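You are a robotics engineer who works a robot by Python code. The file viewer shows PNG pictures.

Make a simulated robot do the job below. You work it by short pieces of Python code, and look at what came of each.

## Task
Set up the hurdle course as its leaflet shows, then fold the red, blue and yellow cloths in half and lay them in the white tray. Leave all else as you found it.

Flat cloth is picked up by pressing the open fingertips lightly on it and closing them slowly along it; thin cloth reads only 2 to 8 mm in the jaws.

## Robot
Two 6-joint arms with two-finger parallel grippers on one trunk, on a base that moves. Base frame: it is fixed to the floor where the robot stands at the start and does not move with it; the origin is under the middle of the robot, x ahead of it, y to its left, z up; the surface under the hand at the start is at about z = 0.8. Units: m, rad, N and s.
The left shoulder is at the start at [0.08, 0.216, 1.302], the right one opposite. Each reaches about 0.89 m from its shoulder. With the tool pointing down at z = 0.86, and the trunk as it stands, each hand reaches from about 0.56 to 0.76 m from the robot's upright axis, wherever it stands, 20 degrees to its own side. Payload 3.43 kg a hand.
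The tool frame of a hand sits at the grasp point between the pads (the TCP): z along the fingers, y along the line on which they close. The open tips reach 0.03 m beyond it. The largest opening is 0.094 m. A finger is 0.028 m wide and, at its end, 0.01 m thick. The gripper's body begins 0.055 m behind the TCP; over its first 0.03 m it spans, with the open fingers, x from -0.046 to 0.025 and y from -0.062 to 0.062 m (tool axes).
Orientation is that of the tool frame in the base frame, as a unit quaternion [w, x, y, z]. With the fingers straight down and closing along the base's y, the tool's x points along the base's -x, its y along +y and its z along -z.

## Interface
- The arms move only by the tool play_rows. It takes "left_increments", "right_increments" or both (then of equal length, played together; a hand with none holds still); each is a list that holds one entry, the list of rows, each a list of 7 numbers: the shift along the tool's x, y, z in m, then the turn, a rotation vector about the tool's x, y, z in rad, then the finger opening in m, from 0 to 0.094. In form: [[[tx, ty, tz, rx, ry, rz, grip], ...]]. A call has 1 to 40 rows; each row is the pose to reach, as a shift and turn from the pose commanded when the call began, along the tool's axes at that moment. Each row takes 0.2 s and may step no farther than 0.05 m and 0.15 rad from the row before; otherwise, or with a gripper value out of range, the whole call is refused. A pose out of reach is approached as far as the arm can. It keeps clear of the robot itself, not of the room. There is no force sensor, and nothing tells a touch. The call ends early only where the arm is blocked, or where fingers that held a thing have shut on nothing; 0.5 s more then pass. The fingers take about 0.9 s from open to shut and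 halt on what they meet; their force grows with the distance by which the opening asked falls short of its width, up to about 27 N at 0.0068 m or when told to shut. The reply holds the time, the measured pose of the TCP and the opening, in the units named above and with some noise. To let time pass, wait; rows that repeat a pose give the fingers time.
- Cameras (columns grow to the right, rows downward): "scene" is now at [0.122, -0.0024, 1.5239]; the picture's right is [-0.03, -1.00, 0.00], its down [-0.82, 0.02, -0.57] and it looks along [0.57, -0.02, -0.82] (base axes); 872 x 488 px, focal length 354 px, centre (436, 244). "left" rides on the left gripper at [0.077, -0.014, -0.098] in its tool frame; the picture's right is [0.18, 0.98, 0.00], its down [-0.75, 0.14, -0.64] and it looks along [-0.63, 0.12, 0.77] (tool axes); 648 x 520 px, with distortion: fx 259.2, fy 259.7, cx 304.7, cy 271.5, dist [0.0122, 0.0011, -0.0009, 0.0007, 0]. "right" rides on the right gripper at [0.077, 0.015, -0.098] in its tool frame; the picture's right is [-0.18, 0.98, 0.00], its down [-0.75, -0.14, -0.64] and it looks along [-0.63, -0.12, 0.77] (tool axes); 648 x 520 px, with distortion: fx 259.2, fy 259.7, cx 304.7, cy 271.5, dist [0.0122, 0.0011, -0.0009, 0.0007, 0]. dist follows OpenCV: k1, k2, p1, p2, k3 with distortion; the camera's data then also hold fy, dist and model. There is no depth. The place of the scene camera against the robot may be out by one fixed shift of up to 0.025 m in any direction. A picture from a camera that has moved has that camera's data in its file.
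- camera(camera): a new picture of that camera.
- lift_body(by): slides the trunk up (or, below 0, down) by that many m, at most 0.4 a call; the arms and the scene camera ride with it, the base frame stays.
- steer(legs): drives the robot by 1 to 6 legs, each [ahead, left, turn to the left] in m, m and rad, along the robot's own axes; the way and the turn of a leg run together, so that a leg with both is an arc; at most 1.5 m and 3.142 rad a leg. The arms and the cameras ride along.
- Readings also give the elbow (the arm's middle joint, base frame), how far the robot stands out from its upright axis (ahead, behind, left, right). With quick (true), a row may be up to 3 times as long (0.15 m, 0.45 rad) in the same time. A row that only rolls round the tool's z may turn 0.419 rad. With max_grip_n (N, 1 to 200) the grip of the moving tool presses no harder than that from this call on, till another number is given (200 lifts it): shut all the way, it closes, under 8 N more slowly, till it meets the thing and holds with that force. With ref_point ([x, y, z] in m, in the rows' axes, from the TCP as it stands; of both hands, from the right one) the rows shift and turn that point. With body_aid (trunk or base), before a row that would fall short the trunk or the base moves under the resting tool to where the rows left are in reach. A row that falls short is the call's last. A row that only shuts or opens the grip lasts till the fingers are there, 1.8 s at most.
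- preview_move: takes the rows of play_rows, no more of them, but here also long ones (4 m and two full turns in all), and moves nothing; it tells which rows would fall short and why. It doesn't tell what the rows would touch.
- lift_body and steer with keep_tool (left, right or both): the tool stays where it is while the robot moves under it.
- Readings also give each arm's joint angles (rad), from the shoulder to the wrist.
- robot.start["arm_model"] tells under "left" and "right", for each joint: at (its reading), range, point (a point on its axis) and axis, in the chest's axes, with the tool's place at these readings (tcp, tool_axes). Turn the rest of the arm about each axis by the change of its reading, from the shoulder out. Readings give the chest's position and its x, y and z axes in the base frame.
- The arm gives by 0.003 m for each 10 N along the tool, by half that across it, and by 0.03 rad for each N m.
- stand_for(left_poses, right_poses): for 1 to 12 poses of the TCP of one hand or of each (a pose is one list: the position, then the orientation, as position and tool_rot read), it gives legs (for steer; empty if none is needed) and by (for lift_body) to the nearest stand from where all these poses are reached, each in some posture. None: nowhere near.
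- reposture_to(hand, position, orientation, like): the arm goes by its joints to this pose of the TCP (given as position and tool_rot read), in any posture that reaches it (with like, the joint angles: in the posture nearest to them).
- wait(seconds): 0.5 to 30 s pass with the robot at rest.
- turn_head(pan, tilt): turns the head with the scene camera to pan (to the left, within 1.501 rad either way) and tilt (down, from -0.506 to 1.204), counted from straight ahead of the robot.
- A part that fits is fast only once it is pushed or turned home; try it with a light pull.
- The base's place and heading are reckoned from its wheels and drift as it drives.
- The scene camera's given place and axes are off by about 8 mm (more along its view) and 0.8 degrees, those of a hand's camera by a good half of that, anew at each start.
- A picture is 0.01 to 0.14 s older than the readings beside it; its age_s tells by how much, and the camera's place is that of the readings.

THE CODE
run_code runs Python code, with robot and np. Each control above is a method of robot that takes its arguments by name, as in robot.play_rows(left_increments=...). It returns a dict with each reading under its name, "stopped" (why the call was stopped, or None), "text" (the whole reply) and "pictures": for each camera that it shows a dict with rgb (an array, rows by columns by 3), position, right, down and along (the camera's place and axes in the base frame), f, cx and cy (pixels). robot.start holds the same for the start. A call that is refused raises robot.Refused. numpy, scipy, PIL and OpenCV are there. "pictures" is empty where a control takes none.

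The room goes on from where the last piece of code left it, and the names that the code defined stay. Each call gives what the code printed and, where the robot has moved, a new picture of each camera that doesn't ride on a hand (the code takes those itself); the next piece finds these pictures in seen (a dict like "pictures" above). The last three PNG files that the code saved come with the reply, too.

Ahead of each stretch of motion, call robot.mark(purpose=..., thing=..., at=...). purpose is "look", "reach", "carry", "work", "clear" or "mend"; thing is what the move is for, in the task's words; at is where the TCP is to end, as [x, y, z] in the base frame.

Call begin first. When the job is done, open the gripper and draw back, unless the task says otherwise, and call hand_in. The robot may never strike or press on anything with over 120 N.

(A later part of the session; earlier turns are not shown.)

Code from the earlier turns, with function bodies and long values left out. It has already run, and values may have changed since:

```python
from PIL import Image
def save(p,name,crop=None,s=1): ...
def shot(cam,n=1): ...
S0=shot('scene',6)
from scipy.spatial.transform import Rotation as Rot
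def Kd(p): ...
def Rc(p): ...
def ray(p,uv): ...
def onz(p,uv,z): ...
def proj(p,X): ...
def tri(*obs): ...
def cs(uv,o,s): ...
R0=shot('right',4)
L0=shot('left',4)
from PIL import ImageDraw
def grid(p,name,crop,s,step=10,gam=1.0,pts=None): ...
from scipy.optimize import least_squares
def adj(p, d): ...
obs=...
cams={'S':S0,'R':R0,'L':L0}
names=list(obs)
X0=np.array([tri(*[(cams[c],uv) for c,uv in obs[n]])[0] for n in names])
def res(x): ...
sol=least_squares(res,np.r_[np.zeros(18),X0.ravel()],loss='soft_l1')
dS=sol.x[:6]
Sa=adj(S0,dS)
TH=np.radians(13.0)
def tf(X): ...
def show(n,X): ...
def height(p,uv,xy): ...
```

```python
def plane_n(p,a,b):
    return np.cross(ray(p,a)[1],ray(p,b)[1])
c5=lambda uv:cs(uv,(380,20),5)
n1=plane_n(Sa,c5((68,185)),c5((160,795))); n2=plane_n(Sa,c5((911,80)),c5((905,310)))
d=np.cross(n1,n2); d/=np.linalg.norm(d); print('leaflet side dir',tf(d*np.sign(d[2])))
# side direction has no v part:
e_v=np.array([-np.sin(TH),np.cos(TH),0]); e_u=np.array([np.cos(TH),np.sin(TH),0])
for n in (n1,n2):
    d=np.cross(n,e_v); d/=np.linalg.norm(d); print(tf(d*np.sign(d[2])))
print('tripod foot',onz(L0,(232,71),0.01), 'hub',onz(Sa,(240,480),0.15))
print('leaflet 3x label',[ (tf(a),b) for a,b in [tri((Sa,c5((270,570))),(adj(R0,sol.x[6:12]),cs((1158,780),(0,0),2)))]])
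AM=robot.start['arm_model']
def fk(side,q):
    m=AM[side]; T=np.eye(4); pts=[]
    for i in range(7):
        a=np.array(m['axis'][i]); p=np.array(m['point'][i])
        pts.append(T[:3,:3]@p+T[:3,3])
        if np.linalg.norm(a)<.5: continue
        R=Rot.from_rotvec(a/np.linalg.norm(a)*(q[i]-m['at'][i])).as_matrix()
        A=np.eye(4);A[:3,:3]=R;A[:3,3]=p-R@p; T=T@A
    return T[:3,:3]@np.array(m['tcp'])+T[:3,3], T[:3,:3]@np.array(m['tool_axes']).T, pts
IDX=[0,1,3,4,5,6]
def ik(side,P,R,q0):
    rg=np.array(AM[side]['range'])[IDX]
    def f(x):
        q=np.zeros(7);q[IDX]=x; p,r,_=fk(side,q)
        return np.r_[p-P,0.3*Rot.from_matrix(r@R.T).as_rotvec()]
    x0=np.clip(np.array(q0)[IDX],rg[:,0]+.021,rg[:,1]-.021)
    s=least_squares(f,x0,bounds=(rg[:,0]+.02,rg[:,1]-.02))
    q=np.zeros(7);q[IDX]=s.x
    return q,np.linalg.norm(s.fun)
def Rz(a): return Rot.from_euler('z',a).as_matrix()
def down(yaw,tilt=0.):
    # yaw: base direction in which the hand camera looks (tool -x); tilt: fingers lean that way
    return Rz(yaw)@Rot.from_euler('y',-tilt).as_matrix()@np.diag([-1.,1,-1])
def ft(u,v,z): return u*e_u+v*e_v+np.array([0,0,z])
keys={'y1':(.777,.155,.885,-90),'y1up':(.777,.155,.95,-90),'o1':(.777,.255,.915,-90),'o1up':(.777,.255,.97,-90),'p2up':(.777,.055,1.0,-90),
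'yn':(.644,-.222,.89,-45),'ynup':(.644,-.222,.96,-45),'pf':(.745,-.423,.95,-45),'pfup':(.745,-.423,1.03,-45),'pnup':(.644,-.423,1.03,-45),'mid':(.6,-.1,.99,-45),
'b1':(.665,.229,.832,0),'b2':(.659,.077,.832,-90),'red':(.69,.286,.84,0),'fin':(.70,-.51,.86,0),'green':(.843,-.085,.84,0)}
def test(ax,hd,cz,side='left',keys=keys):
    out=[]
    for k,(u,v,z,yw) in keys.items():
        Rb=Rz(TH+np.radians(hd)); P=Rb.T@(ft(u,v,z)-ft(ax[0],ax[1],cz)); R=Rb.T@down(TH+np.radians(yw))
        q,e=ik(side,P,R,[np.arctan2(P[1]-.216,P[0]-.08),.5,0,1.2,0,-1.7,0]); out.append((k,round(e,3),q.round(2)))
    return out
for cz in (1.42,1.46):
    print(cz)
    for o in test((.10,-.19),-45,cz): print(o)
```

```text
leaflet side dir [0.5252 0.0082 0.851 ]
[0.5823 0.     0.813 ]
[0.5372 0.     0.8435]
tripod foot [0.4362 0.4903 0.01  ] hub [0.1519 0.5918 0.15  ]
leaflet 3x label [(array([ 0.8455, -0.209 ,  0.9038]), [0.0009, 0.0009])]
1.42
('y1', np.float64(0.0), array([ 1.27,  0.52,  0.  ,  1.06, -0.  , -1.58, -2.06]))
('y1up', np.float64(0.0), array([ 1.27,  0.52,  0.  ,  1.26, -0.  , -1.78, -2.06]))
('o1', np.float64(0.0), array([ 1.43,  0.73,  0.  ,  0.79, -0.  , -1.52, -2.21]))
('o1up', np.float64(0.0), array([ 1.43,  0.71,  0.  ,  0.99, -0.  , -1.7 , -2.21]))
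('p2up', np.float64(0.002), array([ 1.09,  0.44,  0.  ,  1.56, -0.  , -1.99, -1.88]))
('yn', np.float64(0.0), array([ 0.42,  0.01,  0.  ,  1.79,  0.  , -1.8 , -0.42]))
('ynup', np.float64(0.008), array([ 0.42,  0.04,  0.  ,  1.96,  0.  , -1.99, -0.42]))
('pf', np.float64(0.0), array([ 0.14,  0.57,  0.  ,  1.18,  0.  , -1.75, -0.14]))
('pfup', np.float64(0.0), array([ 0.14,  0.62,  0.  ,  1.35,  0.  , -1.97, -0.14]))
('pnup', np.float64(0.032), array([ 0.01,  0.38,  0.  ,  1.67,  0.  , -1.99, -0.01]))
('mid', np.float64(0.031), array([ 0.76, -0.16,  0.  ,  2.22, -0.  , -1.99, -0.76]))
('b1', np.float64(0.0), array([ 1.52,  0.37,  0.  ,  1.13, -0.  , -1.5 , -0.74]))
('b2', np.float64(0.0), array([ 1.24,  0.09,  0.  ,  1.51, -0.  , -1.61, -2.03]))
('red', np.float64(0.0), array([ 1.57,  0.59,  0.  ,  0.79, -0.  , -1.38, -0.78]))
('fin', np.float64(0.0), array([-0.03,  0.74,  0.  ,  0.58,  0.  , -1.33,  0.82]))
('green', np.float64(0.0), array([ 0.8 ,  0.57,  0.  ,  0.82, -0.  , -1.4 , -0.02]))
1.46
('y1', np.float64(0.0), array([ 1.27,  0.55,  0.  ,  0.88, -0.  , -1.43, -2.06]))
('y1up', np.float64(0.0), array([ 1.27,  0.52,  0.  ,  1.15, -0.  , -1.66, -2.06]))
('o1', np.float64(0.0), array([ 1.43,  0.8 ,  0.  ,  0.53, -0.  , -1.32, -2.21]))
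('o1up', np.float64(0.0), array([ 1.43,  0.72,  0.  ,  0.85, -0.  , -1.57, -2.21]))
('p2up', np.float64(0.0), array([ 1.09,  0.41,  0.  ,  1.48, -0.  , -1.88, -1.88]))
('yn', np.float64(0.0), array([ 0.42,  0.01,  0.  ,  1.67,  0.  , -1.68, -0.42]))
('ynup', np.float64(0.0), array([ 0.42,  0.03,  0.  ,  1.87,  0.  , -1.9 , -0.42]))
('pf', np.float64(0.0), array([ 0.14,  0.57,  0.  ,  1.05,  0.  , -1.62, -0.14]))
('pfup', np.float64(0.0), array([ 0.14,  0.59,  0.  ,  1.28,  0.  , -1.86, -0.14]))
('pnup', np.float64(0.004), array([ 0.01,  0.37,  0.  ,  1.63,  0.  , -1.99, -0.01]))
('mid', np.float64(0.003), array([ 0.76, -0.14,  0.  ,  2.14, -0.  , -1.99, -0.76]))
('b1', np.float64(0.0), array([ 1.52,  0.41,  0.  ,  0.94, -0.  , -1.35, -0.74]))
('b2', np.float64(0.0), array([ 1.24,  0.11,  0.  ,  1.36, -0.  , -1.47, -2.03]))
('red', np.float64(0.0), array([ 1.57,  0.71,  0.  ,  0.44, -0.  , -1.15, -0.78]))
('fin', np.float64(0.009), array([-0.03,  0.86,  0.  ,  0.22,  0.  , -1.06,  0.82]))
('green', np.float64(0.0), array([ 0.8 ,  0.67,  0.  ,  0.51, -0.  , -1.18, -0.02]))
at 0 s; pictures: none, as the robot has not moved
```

```python
robot.mark(purpose="look",thing="the stand beside the left arm",at=[0.4227,0.7324,0.9858])
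st=robot.turn_head(pan=1.15,tilt=0.25); print(st['text'])
```

```text
time: 1.8
left_position: [0.4227, 0.7325, 0.9859]
left_tool_rot: [0.0, 0.0, 1.0, 0.0]
left_width: 0.0939
left_joint angles: [0.986, 0.918, 0.0, 1.021, 0.0, -1.939, -0.986]
left_elbow: [0.251, 0.474, 1.112]
right_position: [0.6821, -0.2161, 0.9129]
right_tool_rot: [-0.001, 0.001, 1.0, 0.0]
right_width: 0.0939
right_joint angles: [0.002, 0.798, 0.0, 1.023, 0.0, -1.822, 0.002]
right_elbow: [0.365, -0.216, 1.076]
trunk travel left (down, up): [-0.634, 0.206]
robot x, y, heading: [-0.0011, -0.0023, -0.001]
stands out: [0.73, 0.33, 0.8, 0.3]
chest position: [0.0003, 0.0002, 1.3022]
chest axes: [[1.0, 0.0, -0.0003], [0.0, 1.0, -0.0001], [0.0003, 0.0001, 1.0]]
head pan, tilt: [1.15, 0.25]
at 2 s; pictures: scene
```

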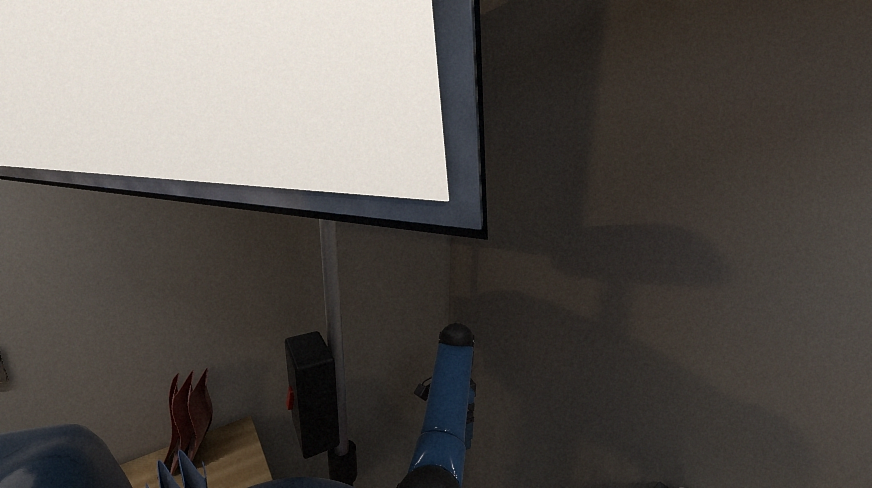

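```python
P=adj(seen['scene'],dS); print(P['position'],seen['scene']['position'])
for uv in [(328,222),(343,450)]:
    print('pole',height(P,uv,(0.15,0.59)))
n=plane_n(P,(0,180),(487,238)); d=np.cross(n,[0,0,1]); d/=np.linalg.norm(d); print('edge dir',d)
for z in (1.50,1.48,1.46,1.44):
    print(z,[onz(P,uv,z) for uv in [(487,238),(328,219),(150,198),(0,180)]])
print('wrist top',height(P,(456,323),(0.4227,0.7324)),'shoulder top',height(P,(60,426),(0.08,0.216)))
print('ballast',height(P,(305,335),(0.13,0.56)))
```

```text
[0.0863 0.1404 1.5868] [0.0826 0.1168 1.6065]
pole [0.1442 0.5907 1.5006]
pole [0.1477 0.5903 1.1548]
edge dir [-0.6602  0.7511  0.    ]
1.5 [array([0.2894, 0.4528, 1.5   ]), array([0.1475, 0.6148, 1.5   ]), array([-0.1118,  0.9078,  1.5   ]), array([-0.5196,  1.3733,  1.5   ])]
1.48 [array([0.3362, 0.5248, 1.48  ]), array([0.1616, 0.7241, 1.48  ]), array([-0.1575,  1.0846,  1.48  ]), array([-0.6592,  1.6573,  1.48  ])]
1.46 [array([0.383 , 0.5967, 1.46  ]), array([0.1757, 0.8334, 1.46  ]), array([-0.2031,  1.2614,  1.46  ]), array([-0.7988,  1.9413,  1.46  ])]
1.44 [array([0.4297, 0.6687, 1.44  ]), array([0.1898, 0.9426, 1.44  ]), array([-0.2488,  1.4381,  1.44  ]), array([-0.9383,  2.2253,  1.44  ])]
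wrist top [0.411  0.7387 1.2421] shoulder top [0.0546 0.2031 1.5465]
ballast [0.106  0.5611 1.368 ]
at 2 s; pictures: none, as the robot has not moved
```

```python
from scipy.spatial.transform import Slerp
def q2R(q): return Rot.from_quat([q[1],q[2],q[3],q[0]]).as_matrix()
def R2q(R): x,y,z,w=Rot.from_matrix(R).as_quat(); return [w,x,y,z]
def pose(h): return np.array(st[h+'_position'],float),q2R(st[h+'_tool_rot'])
GRIP={'left':0.094,'right':0.094}
def dense(p0,R0,g0,wps,rad=0.04):
    # wps: list of (pos, R or None, grip or None[, corner radius])
    P=[np.array(p0,float)];Rs=[R0];G=[g0];rr=[0]
    for w in wps:
        P.append(np.array(w[0],float)); Rs.append(Rs[-1] if w[1] is None else w[1]); G.append(G[-1] if w[2] is None else w[2]); rr.append(w[3] if len(w)>3 else rad)
    n=len(P)-1; sl=Slerp(np.arange(n+1),Rot.from_matrix(np.array(Rs)))
    ts=np.linspace(0,n,n*200+1); P=np.array(P)
    X=np.stack([np.interp(ts,np.arange(n+1),P[:,k]) for k in range(3)],1)
    for i in range(1,n):
        la=np.linalg.norm(P[i]-P[i-1]);lb=np.linalg.norm(P[i+1]-P[i])
        if min(la,lb)<1e-5 or rr[i]<=0: continue
        fa=min(.5,rr[i]/la);fb=min(.5,rr[i]/lb)
        A=P[i]+(P[i-1]-P[i])*fa;B=P[i]+(P[i+1]-P[i])*fb
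        m=(ts>=i-fa)&(ts<=i+fb); t=ts[m]; s=np.where(t<=i,.5*(t-(i-fa))/fa,.5+.5*(t-i)/fb)[:,None]
        X[m]=(1-s)**2*A+2*s*(1-s)*P[i]+s**2*B
    return ts,X,sl,np.array(G)
def plan(h,wps,v=0.042,w=0.13,n=None,rad=0.04,start=None,ease=1.5):
    p0,R0=start if start is not None else pose(h)
    ts,X,sl,G=dense(p0,R0,GRIP[h],wps,rad)
    RR=sl(ts); dr=(RR[1:]*RR[:-1].inv()).magnitude()
    c=np.r_[0,np.cumsum(np.maximum(np.maximum(np.linalg.norm(np.diff(X,axis=0),axis=1)/v,dr/w),1e-6))]
    if n is None: n=max(1,int(np.ceil(c[-1]+ease))) if c[-1]>0.05 else 1
    k=np.arange(n)+.5; sp=np.minimum(1,np.minimum(k,n-k)/max(ease,1e-3)); s=np.cumsum(sp)/sp.sum()*c[-1]
    t=np.interp(s,c,ts); t[-1]=ts[-1]
    return [(np.array([np.interp(a,ts,X[:,j]) for j in range(3)]),sl(a).as_matrix(),float(np.interp(a,np.arange(len(G)),G))) for a in t]
def rows(h,poses,start=None):
    p0,R0=start if start is not None else pose(h)
    return [[*map(float,R0.T@(p-p0)),*map(float,Rot.from_matrix(R0.T@R).as_rotvec()),float(np.clip(g,0,0.094))] for p,R,g in poses]
def brief():
    print('t',st['time'],'stopped',st['stopped'],'chest z',st['chest position'][2],'base',st['robot x, y, heading'])
    for h in('left','right'):
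        p,R=pose(h); print(' ',h,p,'tf',tf(p),'w',st[h+'_width'],'q',st[h+'_joint angles'])
def play(left=None,right=None,starts=None,**kw):
    global st
    a={}
    for h,ps in(('left',left),('right',right)):
        if ps is not None: a[h+'_increments']=[rows(h,ps,(starts or {}).get(h))]
    st=robot.play_rows(**a,**kw)
    for h,ps in(('left',left),('right',right)):
        if ps is not None:
            GRIP[h]=ps[-1][2]; p,R=pose(h)
            print(h,len(ps),'rows; err mm',((p-ps[-1][0])*1000).round(1),'rot',Rot.from_matrix(R@ps[-1][1].T).as_rotvec().round(3),'w',st[h+'_width'],'stopped',st['stopped'],'cz',st['chest position'][2])
    return st
def prev(left=None,right=None):
    a={h+'_increments':[rows(h,ps)] for h,ps in(('left',left),('right',right)) if ps is not None}
    r=robot.preview_move(**a); print(r['text'][:900]); return r
robot.mark(purpose="reach",thing="yellow post",at=ft(.777,.005,1.10).tolist())
st=robot.lift_body(by=0.15); brief()
hd=TH+np.radians(-45); ax=ft(.10,-.19,0)
rel=Rz(hd).T@(ft(.765,.03,1.11)-ax); print(rel)
ps=plan('left',[(rel,down(np.radians(-45)),0.05)])
prev(left=ps)
```

```text
t 3.6 stopped the arm was blocked; the commanded pose is now the measured one chest z 1.3835 base [-0.0011, -0.0024, -0.001]
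  left [0.4231 0.7321 1.0754] tf [0.5769 0.6182 1.0754] w 0.0939 q [0.984, 0.927, 0.0, 1.031, 0.0, -1.958, -0.984]
  right [ 0.6824 -0.2165  1.0021] tf [ 0.6162 -0.3645  1.0021] w 0.0939 q [0.002, 0.803, 0.0, 1.038, 0.0, -1.841, 0.002]
[0.3147 0.6258 1.11  ]
left hand would fall short: row 2, 3, 4, 5, 6, 7, 8 (row 2: joint 5 at its end (1 is at the shoulder); short by 0.016 m and 0.087 rad; no clear posture reaches the last pose from here; it does with the base 0.212 m ahead and -0.212 to the left; it does with the tool turned by [0.367, -0.367, 0.0] rad about the base axes; with body_aid the robot looks for a place from which the rows are in reach)
at 4 s; pictures: scene
```

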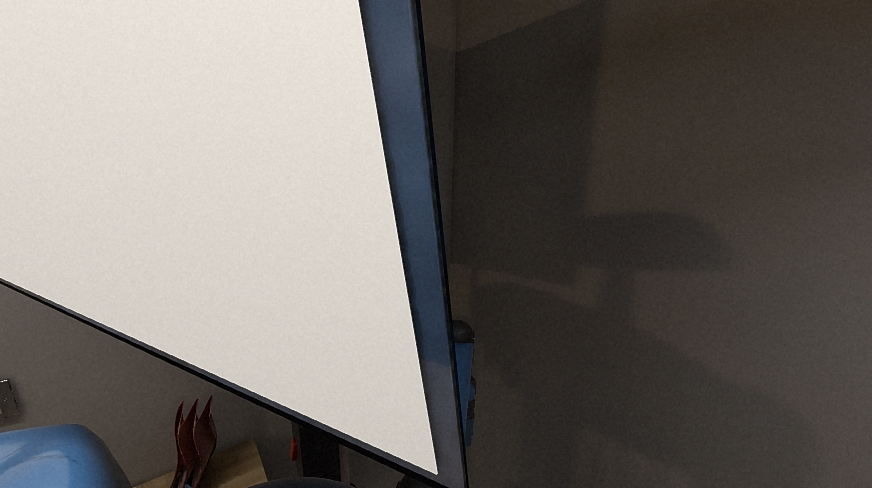

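```python
P2=adj(seen['scene'],dS); print(P['position'],P2['position']); print(st['text'])
print('inner corner',tri((P,(449,201)),(P2,(438,474))))
print('switch',tri((P,(291,398)),(P2,(294,446))))
print('plant tip',tri((P,(207,369)),(P2,(212,396))))
for nm,a,b in [('bottom',((0,180),(487,238)),((0,283),(440,486))),('right',((480,0),(487,238)),((421,0),(471,480)))]:
    n1=plane_n(P,*a);n2=plane_n(P2,*b); d=np.cross(n1,n2); d/=np.linalg.norm(d)
    X=np.linalg.solve(np.array([n1,n2,d]),[n1@P['position'],n2@P2['position'],d@P['position']])
    print(nm,'dir',d,'point',X)
a=np.vstack([P['rgb'],P2['rgb']]); Image.fromarray((255*(a/255.)**.6).astype(np.uint8)).resize((1308,1464)).save('a.png')
```

```text
[0.0863 0.1404 1.5868] [0.0864 0.1401 1.6681]
time: 3.6
left_position: [0.4231, 0.7321, 1.0754]
left_tool_rot: [-0.001, 0.0, 1.0, 0.0]
left_width: 0.0939
left_joint angles: [0.984, 0.927, 0.0, 1.031, 0.0, -1.958, -0.984]
left_elbow: [0.253, 0.475, 1.195]
right_position: [0.6824, -0.2165, 1.0021]
right_tool_rot: [-0.001, 0.001, 1.0, 0.0]
right_width: 0.0939
right_joint angles: [0.002, 0.803, 0.0, 1.038, 0.0, -1.841, 0.002]
right_elbow: [0.366, -0.216, 1.159]
trunk travel left (down, up): [-0.716, 0.124]
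robot x, y, heading: [-0.0011, -0.0024, -0.001]
stands out: [0.73, 0.33, 0.79, 0.3]
chest position: [0.0004, -0.0001, 1.3835]
chest axes: [[1.0, 0.0, -0.0003], [0.0, 1.0, 0.0], [0.0003, 0.0, 1.0]]
head pan, tilt: [1.15, 0.25]
stopped: the arm was blocked; the commanded pose is now the measured one
inner corner (array([0.124 , 0.2164, 1.5758]), [0.0003, 0.0003])
switch (array([0.0827, 0.6131, 1.2479]), [0.001, 0.001])
plant tip (array([-0.1086,  1.1102,  1.0355]), [0.0008, 0.0008])
bottom dir [-0.6313  0.7755 -0.0091] point [0.1492 0.1913 1.5673]
right dir [-0.2426 -0.2376  0.9406] point [0.1238 0.2048 1.6128]
at 4 s; pictures: a.png
```

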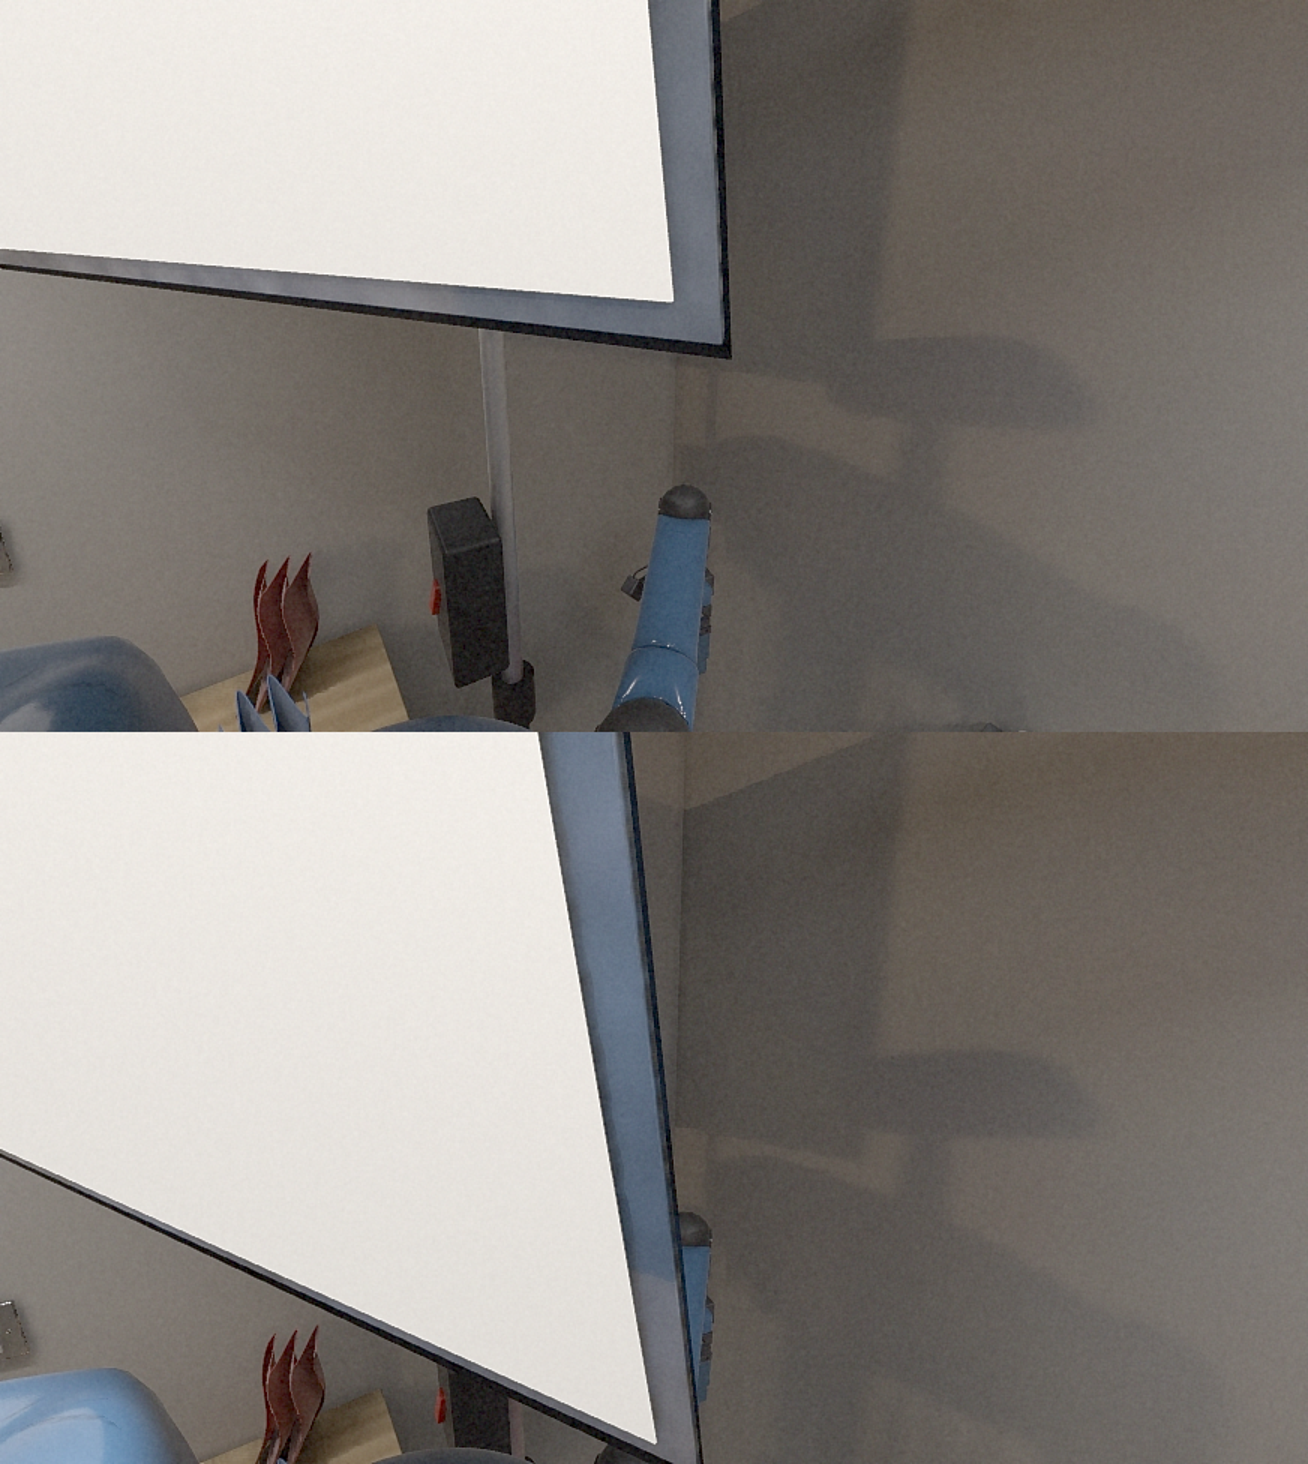

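```python
robot.mark(purpose="mend",thing="get out from under the lamp",at=[0.563,0.569,1.075])
st=robot.steer(legs=[[0,-0.11,0],[0.14,-0.051,0]]); brief()
P3=shot('scene'); save(P3,'a.png')
robot.mark(purpose="look",thing="hurdle course leaflet",at=st['left_position'])
st=robot.turn_head(pan=0.2,tilt=0.95); brief()
```

```text
t 6.6 stopped None chest z 1.3837 base [0.1457, -0.1607, 0.003]
  left [0.5668 0.5706 1.0759] tf [0.6806 0.4285 1.0759] w 0.0939 q [0.984, 0.927, 0.0, 1.03, 0.0, -1.957, -0.984]
  right [ 0.8263 -0.3778  1.0027] tf [ 0.7201 -0.554   1.0027] w 0.0939 q [0.002, 0.803, 0.0, 1.038, 0.0, -1.841, 0.002]
t 8.2 stopped None chest z 1.3836 base [0.1458, -0.1607, 0.003]
  left [0.5679 0.5708 1.0753] tf [0.6817 0.4284 1.0753] w 0.0939 q [0.984, 0.927, 0.0, 1.03, 0.0, -1.957, -0.984]
  right [ 0.8272 -0.3776  1.0021] tf [ 0.7211 -0.554   1.0021] w 0.0939 q [0.002, 0.803, 0.0, 1.038, 0.0, -1.841, 0.002]
at 8 s; pictures: scene, a.png
```

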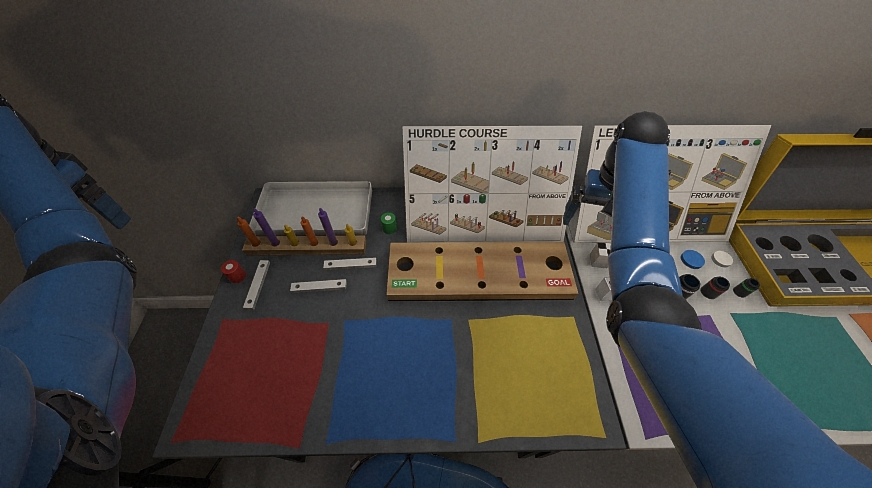

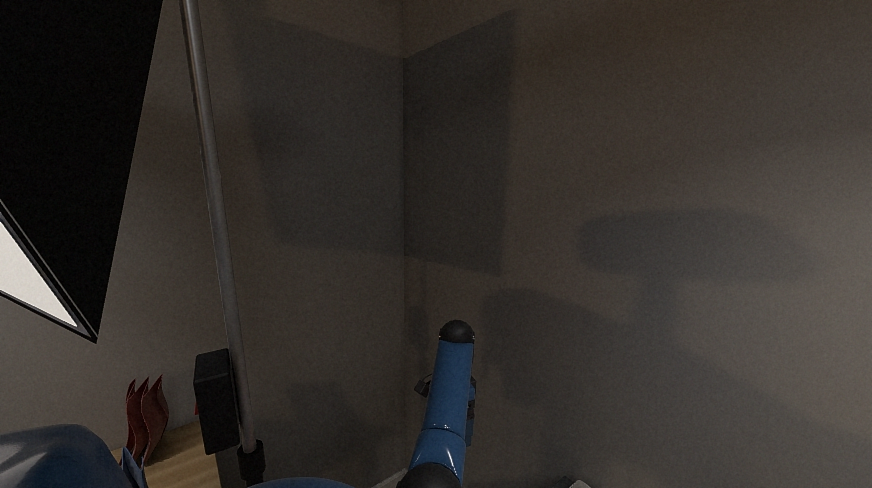

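```python
S1=shot('scene',8); print({k:v for k,v in S1.items() if k!='rgb'})
P3a=adj(P3,dS); print('lamp corner predicted',proj(P3a,[0.135,0.208,1.567]),'inner',proj(P3a,[0.124,0.2164,1.5758]), tri((P,(449,201)),(P2,(438,474)),(P3a,(77,326))))
grid(S1,'a.png',(400,120,590,245),7,0)
grid(S1,'b.png',(210,170,410,320),6,10)
grid(S1,'c.png',(380,230,600,310),6,10)
```

```text
{'position': array([ 0.267 , -0.1427,  1.6073]), 'right': array([ 0.1991, -0.98  ,  0.0001]), 'down': array([-0.7964, -0.1618, -0.5827]), 'along': array([ 0.5711,  0.1159, -0.8127]), 'f': 354.2, 'cx': 436.0, 'cy': 244.0, 'age_s': 0.021}
lamp corner predicted [[ 92.9048 341.4216]] inner [[ 69.5032 323.1187]] (array([0.1253, 0.2182, 1.574 ]), [0.0014, 0.0008, 0.0013])
at 8 s; pictures: a.png, b.png, c.png
```

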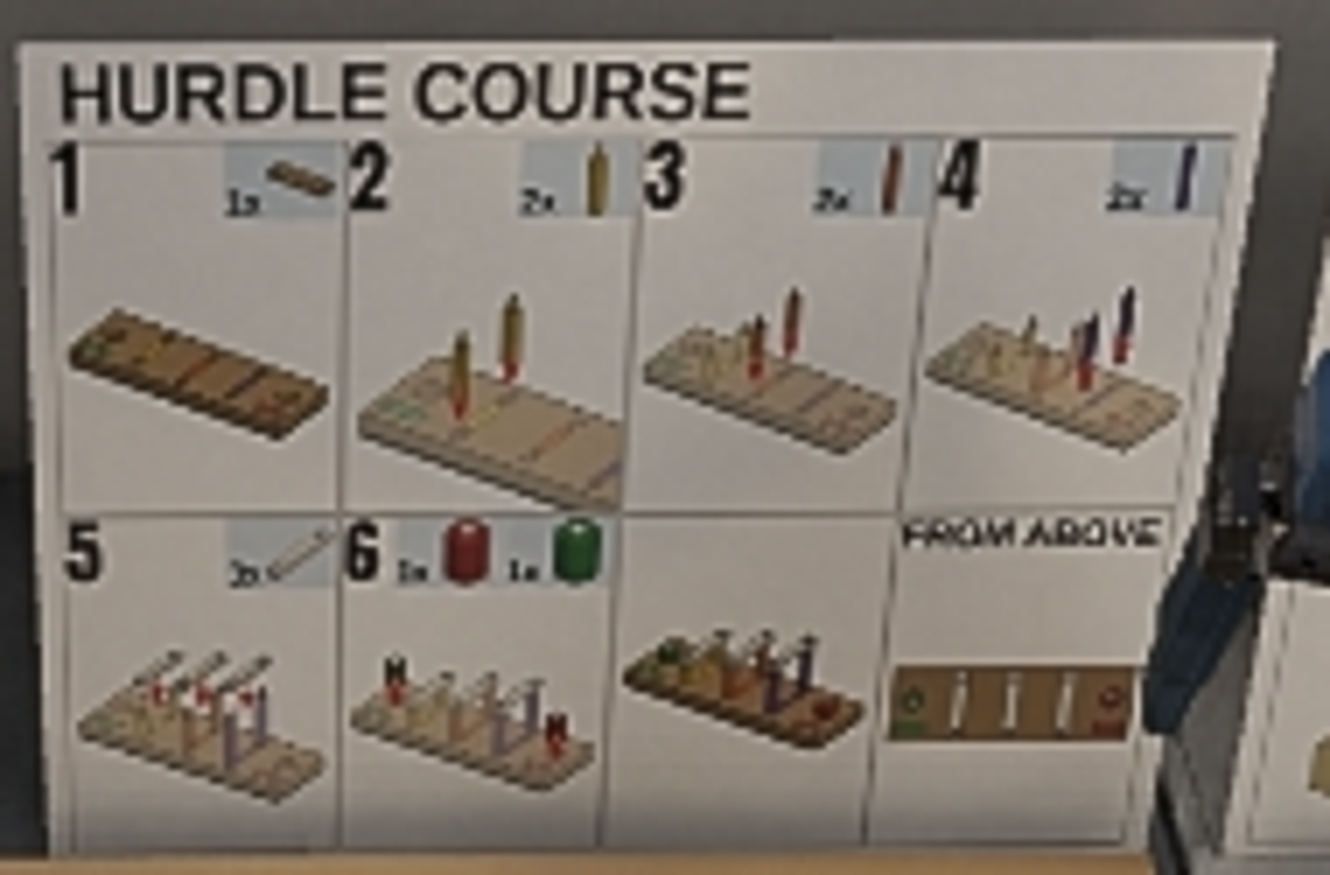

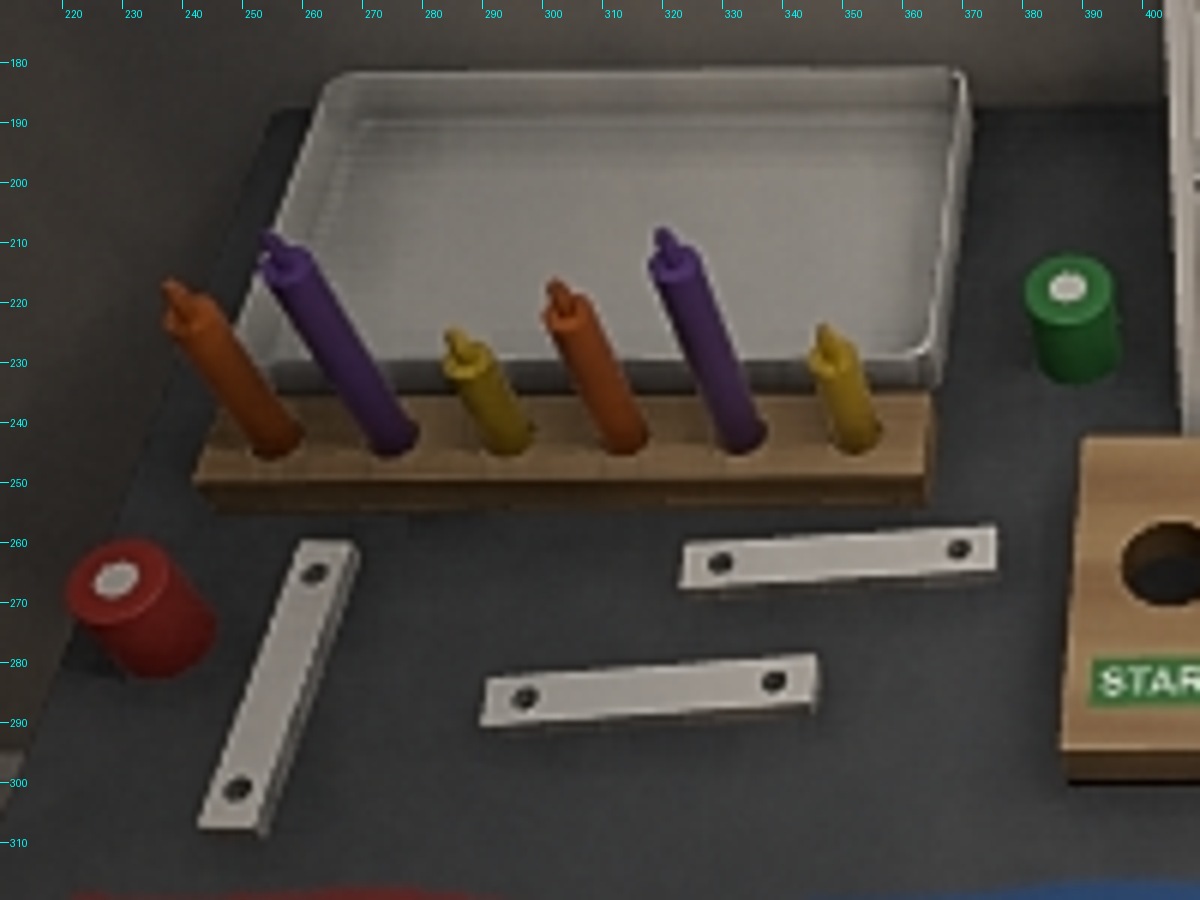

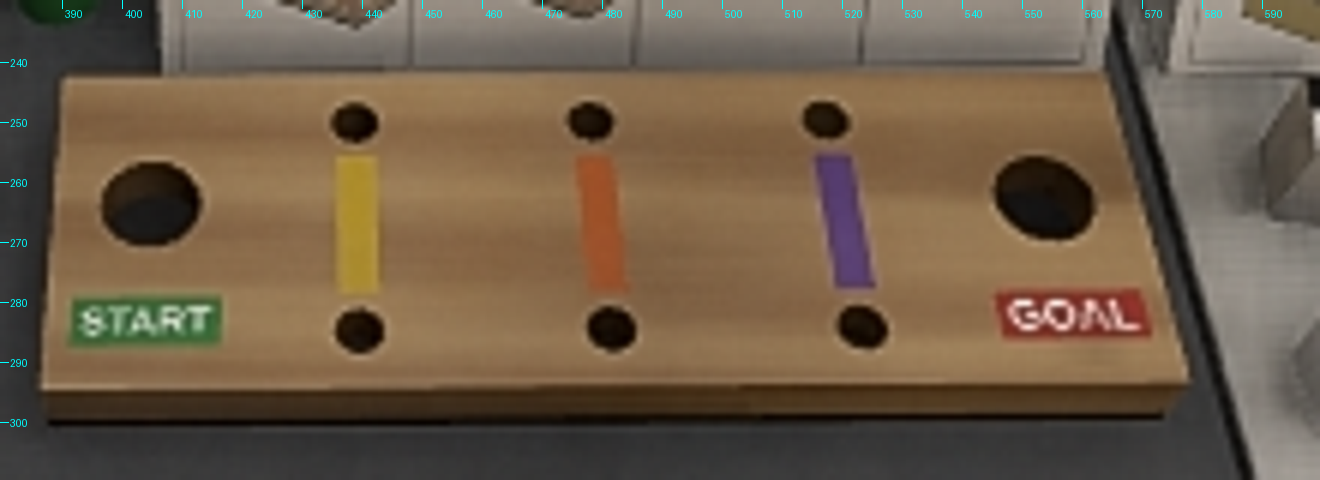

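```python
PIC={}  # name -> dict(p=picture, cam=, stand=, base=(x,y,h))
OBS={}
def reg(name,p,cam,stand,base=None): PIC[name]=dict(p=p,cam=cam,stand=stand,base=np.array(base if base is not None else st['robot x, y, heading']))
reg('S0',S0,'scene',0,[0,0,0]);reg('R0',R0,'right',0,[0,0,0]);reg('L0',L0,'left',0,[0,0,0]);reg('S1',S1,'scene',1)
for n in obs:
    for c,uv in obs[n]: OBS.setdefault(n if n!='otip' else 'o1t',[]).append((c+'0',uv,0.6))
def add(pic,d,o=(0,0),s=1,sig=0.5):
    for n,uv in d.items():
        OBS[n]=[x for x in OBS.get(n,[]) if x[0]!=pic]+[(pic,cs(uv,o,s),sig)]
add('S0',dict(p1t=(270,250),y1t=(469,347),o2t=(578,265),p2t=(694,182),y2t=(859,282),b1a=(356,642),b1b=(343,852),b2a=(621,714),b2b=(876,653),b3a=(785,558),b3b=(1022,505),green=(1069,240),start=(1248,470)),(210,120),6,0.4)
add('S0',dict(yf=(337,805)),(380,20),5,0.4)
add('S1',dict(o1t=(170,283),p1t=(268,231),y1t=(453,330),o2t=(556,281),p2t=(664,228),y2t=(824,324),b1a=(314,573),b1b=(238,789),b2a=(525,697),b2b=(774,681),b3a=(721,563),b3b=(958,549),red=(116,579),green=(1067,287),rk=(193,479)),(210,170),6,0.4)
add('S1',dict(start=(151,203),yf=(355,122),yn=(359,330),of=(591,121),on=(611,328),pf=(826,119),pn=(862,327),goal=(1045,198)),(380,230),6,0.3)
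add('S1',dict(yc=(469.5,318.5),bc=(453.5,319.5)),sig=1)
CAMI={'scene':0,'right':1,'left':2}
def corr(p,cam,base,C,shift,B):
    # C: mount error, shift: scene shift in robot frame, B: base error (dx,dy,dh) about the base's place
    q=adj(p,C[CAMI[cam]])
    if cam=='scene': q['position']=q['position']+Rz(base[2])@shift
    R=Rz(B[2]); o=np.array([base[0],base[1],0])
    q['position']=R@(q['position']-o)+o+np.array([B[0],B[1],0])
    for k in('right','down','along'): q[k]=R@q[k]
    return q
EQZ=[['yn','yf','on','of','pn','pf','start','goal'],['b1a','b1b','b2a','b2b','b3a','b3b'],['yc','bc'],['h1','h2'],['red','green'],['y1t','y2t'],['o1t','o2t'],['p1t','p2t']]
PTS={}; CAL=dict(C=np.zeros((3,6)),shift=np.zeros(3),B={0:np.zeros(3)})
def ba(ref=0,extra=None,verbose=True):
    names=[n for n in OBS if OBS[n]]; stands=sorted({v['stand'] for v in PIC.values()}-{ref})
    X0=[]
    for n in names:
        if n in PTS: X0.append(PTS[n])
        elif len(OBS[n])>1: X0.append(tri(*[(PIC[c]['p'],uv) for c,uv,_ in OBS[n]])[0])
        else: X0.append(onz(PIC[OBS[n][0][0]]['p'],OBS[n][0][1],0.83))
    ns=len(stands); ix={n:i for i,n in enumerate(names)}
    byp={k:[(ix[n],uv,s) for n in names for c,uv,s in OBS[n] if c==k] for k in PIC}
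    byp={k:(np.array([a[0] for a in v]),np.array([a[1] for a in v]),np.array([a[2] for a in v])) for k,v in byp.items() if v}
    def un(x):
        B={ref:np.zeros(3)}; B.update({s:x[21+3*i:24+3*i] for i,s in enumerate(stands)})
        return x[:18].reshape(3,6),x[18:21],B,x[21+3*ns:].reshape(-1,3)
    def res(x,rep=False):
        C,sh,B,X=un(x); r=[]
        for k,(i,uv,s) in byp.items():
            v=PIC[k]; q=corr(v['p'],v['cam'],v['base'],C,sh,B[v['stand']]); e=proj(q,X[i])-uv
            if rep: print(k,'rms',np.sqrt((e**2).mean()).round(2),[(names[a],b.round(1).tolist()) for a,b in zip(i,e) if np.linalg.norm(b)>1.3])
            r.append((e/s[:,None]).ravel())
        r+=[C[0,:3]/.006,C[:,3:].ravel()/.007,C[1:,:3].ravel()/.003,sh/.013]+[B[s]/np.array([.01,.01,.015]) for s in stands]
        for g in EQZ:
            g=[ix[n] for n in g if n in ix]
            if len(g)>1: r.append((X[g,2]-X[g,2].mean())/2e-4)
        if extra: r.append(np.array(extra(lambda n:X[ix[n]],C)))
        return np.concatenate(r)
    x0=np.r_[CAL['C'].ravel(),CAL['shift'],np.zeros(3*ns),np.ravel(X0)]
    s=least_squares(res,x0,loss='soft_l1',f_scale=1.5,x_scale=1e-3)
    C,sh,B,X=un(s.x); CAL.update(C=C,shift=sh,B=B); PTS.update({n:X[ix[n]].copy() for n in names})
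    if verbose: res(s.x,True); print(C,sh,B)
def cp(name): v=PIC[name]; return corr(v['p'],v['cam'],v['base'],CAL['C'],CAL['shift'],CAL['B'].get(v['stand'],np.zeros(3)))
ba(ref=1)
for n,X in PTS.items(): show(n,X)
```

```text
S0 rms 0.18 []
R0 rms 0.11 []
L0 rms 0.1 []
S1 rms 0.38 [('yc', [-1.4, 0.6]), ('bc', [-1.9, -1.0])]
[[-0.0005  0.0006  0.0041 -0.0037  0.0039 -0.0143]
 [-0.0005 -0.0003 -0.0001  0.0033  0.0033  0.0143]
 [ 0.0003  0.0007 -0.0006 -0.0025 -0.0006 -0.0016]] [ 0.0054  0.0014 -0.0274] {1: array([0., 0., 0.]), 0: array([ 0.0023, -0.0034,  0.0029])}
yn [ 0.6788 -0.0719  0.8327]  table frame [ 0.6452 -0.2227  0.8327]
on [ 0.7011 -0.1695  0.8327]  table frame [ 0.645  -0.3229  0.8327]
of [ 0.7988 -0.1471  0.8327]  table frame [ 0.7453 -0.323   0.8327]
pn [ 0.7237 -0.2673  0.8327]  table frame [ 0.645  -0.4232  0.8327]
yc [ 0.6212 -0.1525  0.8008]  table frame [ 0.571  -0.2883  0.8008]
bc [ 0.6144 -0.1145  0.8008]  table frame [ 0.5729 -0.2497  0.8008]
pc [ 0.6965 -0.4707  0.7985]  table frame [ 0.5728 -0.6153  0.7985]
h1 [ 0.7595 -0.4662  0.8567]  table frame [ 0.6352 -0.6251  0.8567]
h2 [ 0.7701 -0.4967  0.8567]  table frame [ 0.6387 -0.6572  0.8567]
gc [ 0.8952 -0.623   0.8091]  table frame [ 0.7321 -0.8084  0.8091]
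blc [ 0.914  -0.6997  0.809 ]  table frame [ 0.7331 -0.8874  0.809 ]
lc [ 1.0027 -0.8148  0.7999]  table frame [ 0.7937 -1.0195  0.7999]
red [0.6127 0.4319 0.8462]  table frame [0.6941 0.283  0.8462]
o1t [0.7029 0.4206 0.9271]  table frame [0.7795 0.2517 0.9271]
rk [0.6752 0.4442 0.8234]  table frame [0.7578 0.2809 0.8234]
p1t [0.7142 0.3715 0.9582]  table frame [0.7794 0.2013 0.9582]
y1t [0.7253 0.3229 0.8978]  table frame [0.7793 0.1515 0.8978]
o2t [0.7382 0.2749 0.9271]  table frame [0.7811 0.1018 0.9271]
p2t [0.749  0.2256 0.9582]  table frame [0.7806 0.0513 0.9582]
y2t [0.7606 0.1774 0.8978]  table frame [0.781  0.0018 0.8978]
b1a [0.6496 0.3804 0.8105]  table frame [0.7185 0.2246 0.8105]
b1b [0.5513 0.361  0.8105]  table frame [0.6183 0.2277 0.8105]
b2a [0.6135 0.2688 0.8105]  table frame [0.6583 0.1239 0.8105]
b2b [0.6423 0.1729 0.8105]  table frame [0.6647 0.024  0.8105]
b3a [0.6913 0.2156 0.8105]  table frame [0.7221 0.0546 0.8105]
b3b [0.7195 0.1201 0.8105]  table frame [ 0.7281 -0.0448  0.8105]
green [0.841  0.1042 0.8462]  table frame [ 0.8429 -0.0876  0.8462]
start [0.7188 0.0246 0.8327]  table frame [ 0.7059 -0.1377  0.8327]
yf [ 0.7768 -0.0496  0.8327]  table frame [ 0.7458 -0.2231  0.8327]
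pf [ 0.8216 -0.2451  0.8327]  table frame [ 0.7454 -0.4237  0.8327]
goal [ 0.8012 -0.3375  0.8327]  table frame [ 0.7048 -0.509   0.8327]
at 8 s; pictures: none, as the robot has not moved
```

```python
robot.mark(purpose="reach",thing="yellow post",at=ft(.781,.002,.99).tolist())
st=robot.steer(legs=[[0,0,-0.56]],keep_tool='left'); brief()
if st['stopped'] is None:
    st=robot.lift_body(by=0.066); brief()
```

```text
t 13.3 stopped None chest z 1.3836 base [0.1415, -0.1588, -0.575]
  left [0.5753 0.5668 1.0755] tf [0.6881 0.4229 1.0755] w 0.0939 q [1.745, 1.005, 0.0, 0.871, 0.003, -1.878, -1.187]
  right [ 0.6028 -0.7115  1.0022] tf [ 0.4273 -0.8289  1.0022] w 0.0939 q [0.002, 0.803, 0.0, 1.038, 0.0, -1.841, 0.002]
t 14.7 stopped None chest z 1.4499 base [0.1415, -0.1588, -0.575]
  left [0.575  0.5671 1.141 ] tf [0.6878 0.4232 1.141 ] w 0.0939 q [1.747, 1.005, 0.0, 0.867, 0.003, -1.876, -1.189]
  right [ 0.6026 -0.7119  1.067 ] tf [ 0.427  -0.8292  1.067 ] w 0.0939 q [0.002, 0.803, 0.0, 1.035, 0.0, -1.838, 0.0]
at 15 s; pictures: scene
```

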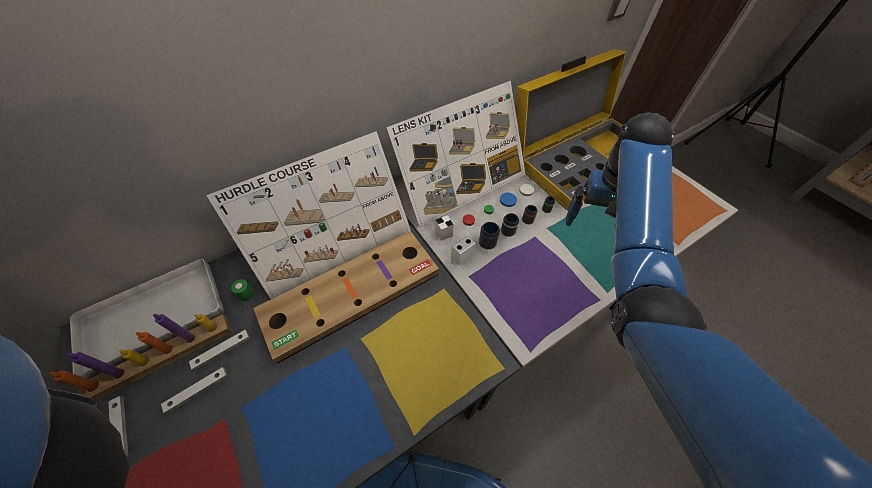

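```python
S2=shot('scene',8); L1=shot('left',6)
reg('S2',S2,'scene',2); reg('L1',L1,'left',2)
show_n=['yn','yf','on','of','pn','pf','start','goal','o1t','p1t','y1t','o2t','p2t','y2t','b1a','b2a','b2b','b3a','b3b','green']
grid(S2,'a.png',(40,260,270,440),6,10,0.8,proj(cp('S2'),[PTS[n] for n in show_n]))
grid(S2,'b.png',(245,225,445,365),6,10,0.8,proj(cp('S2'),[PTS[n] for n in show_n]))
grid(L1,'c.png',(0,0,648,520),2,20,0.8,proj(cp('L1'),[PTS[n] for n in show_n+['red','b1b']]))
```

```text
at 15 s; pictures: a.png, b.png, c.png
```

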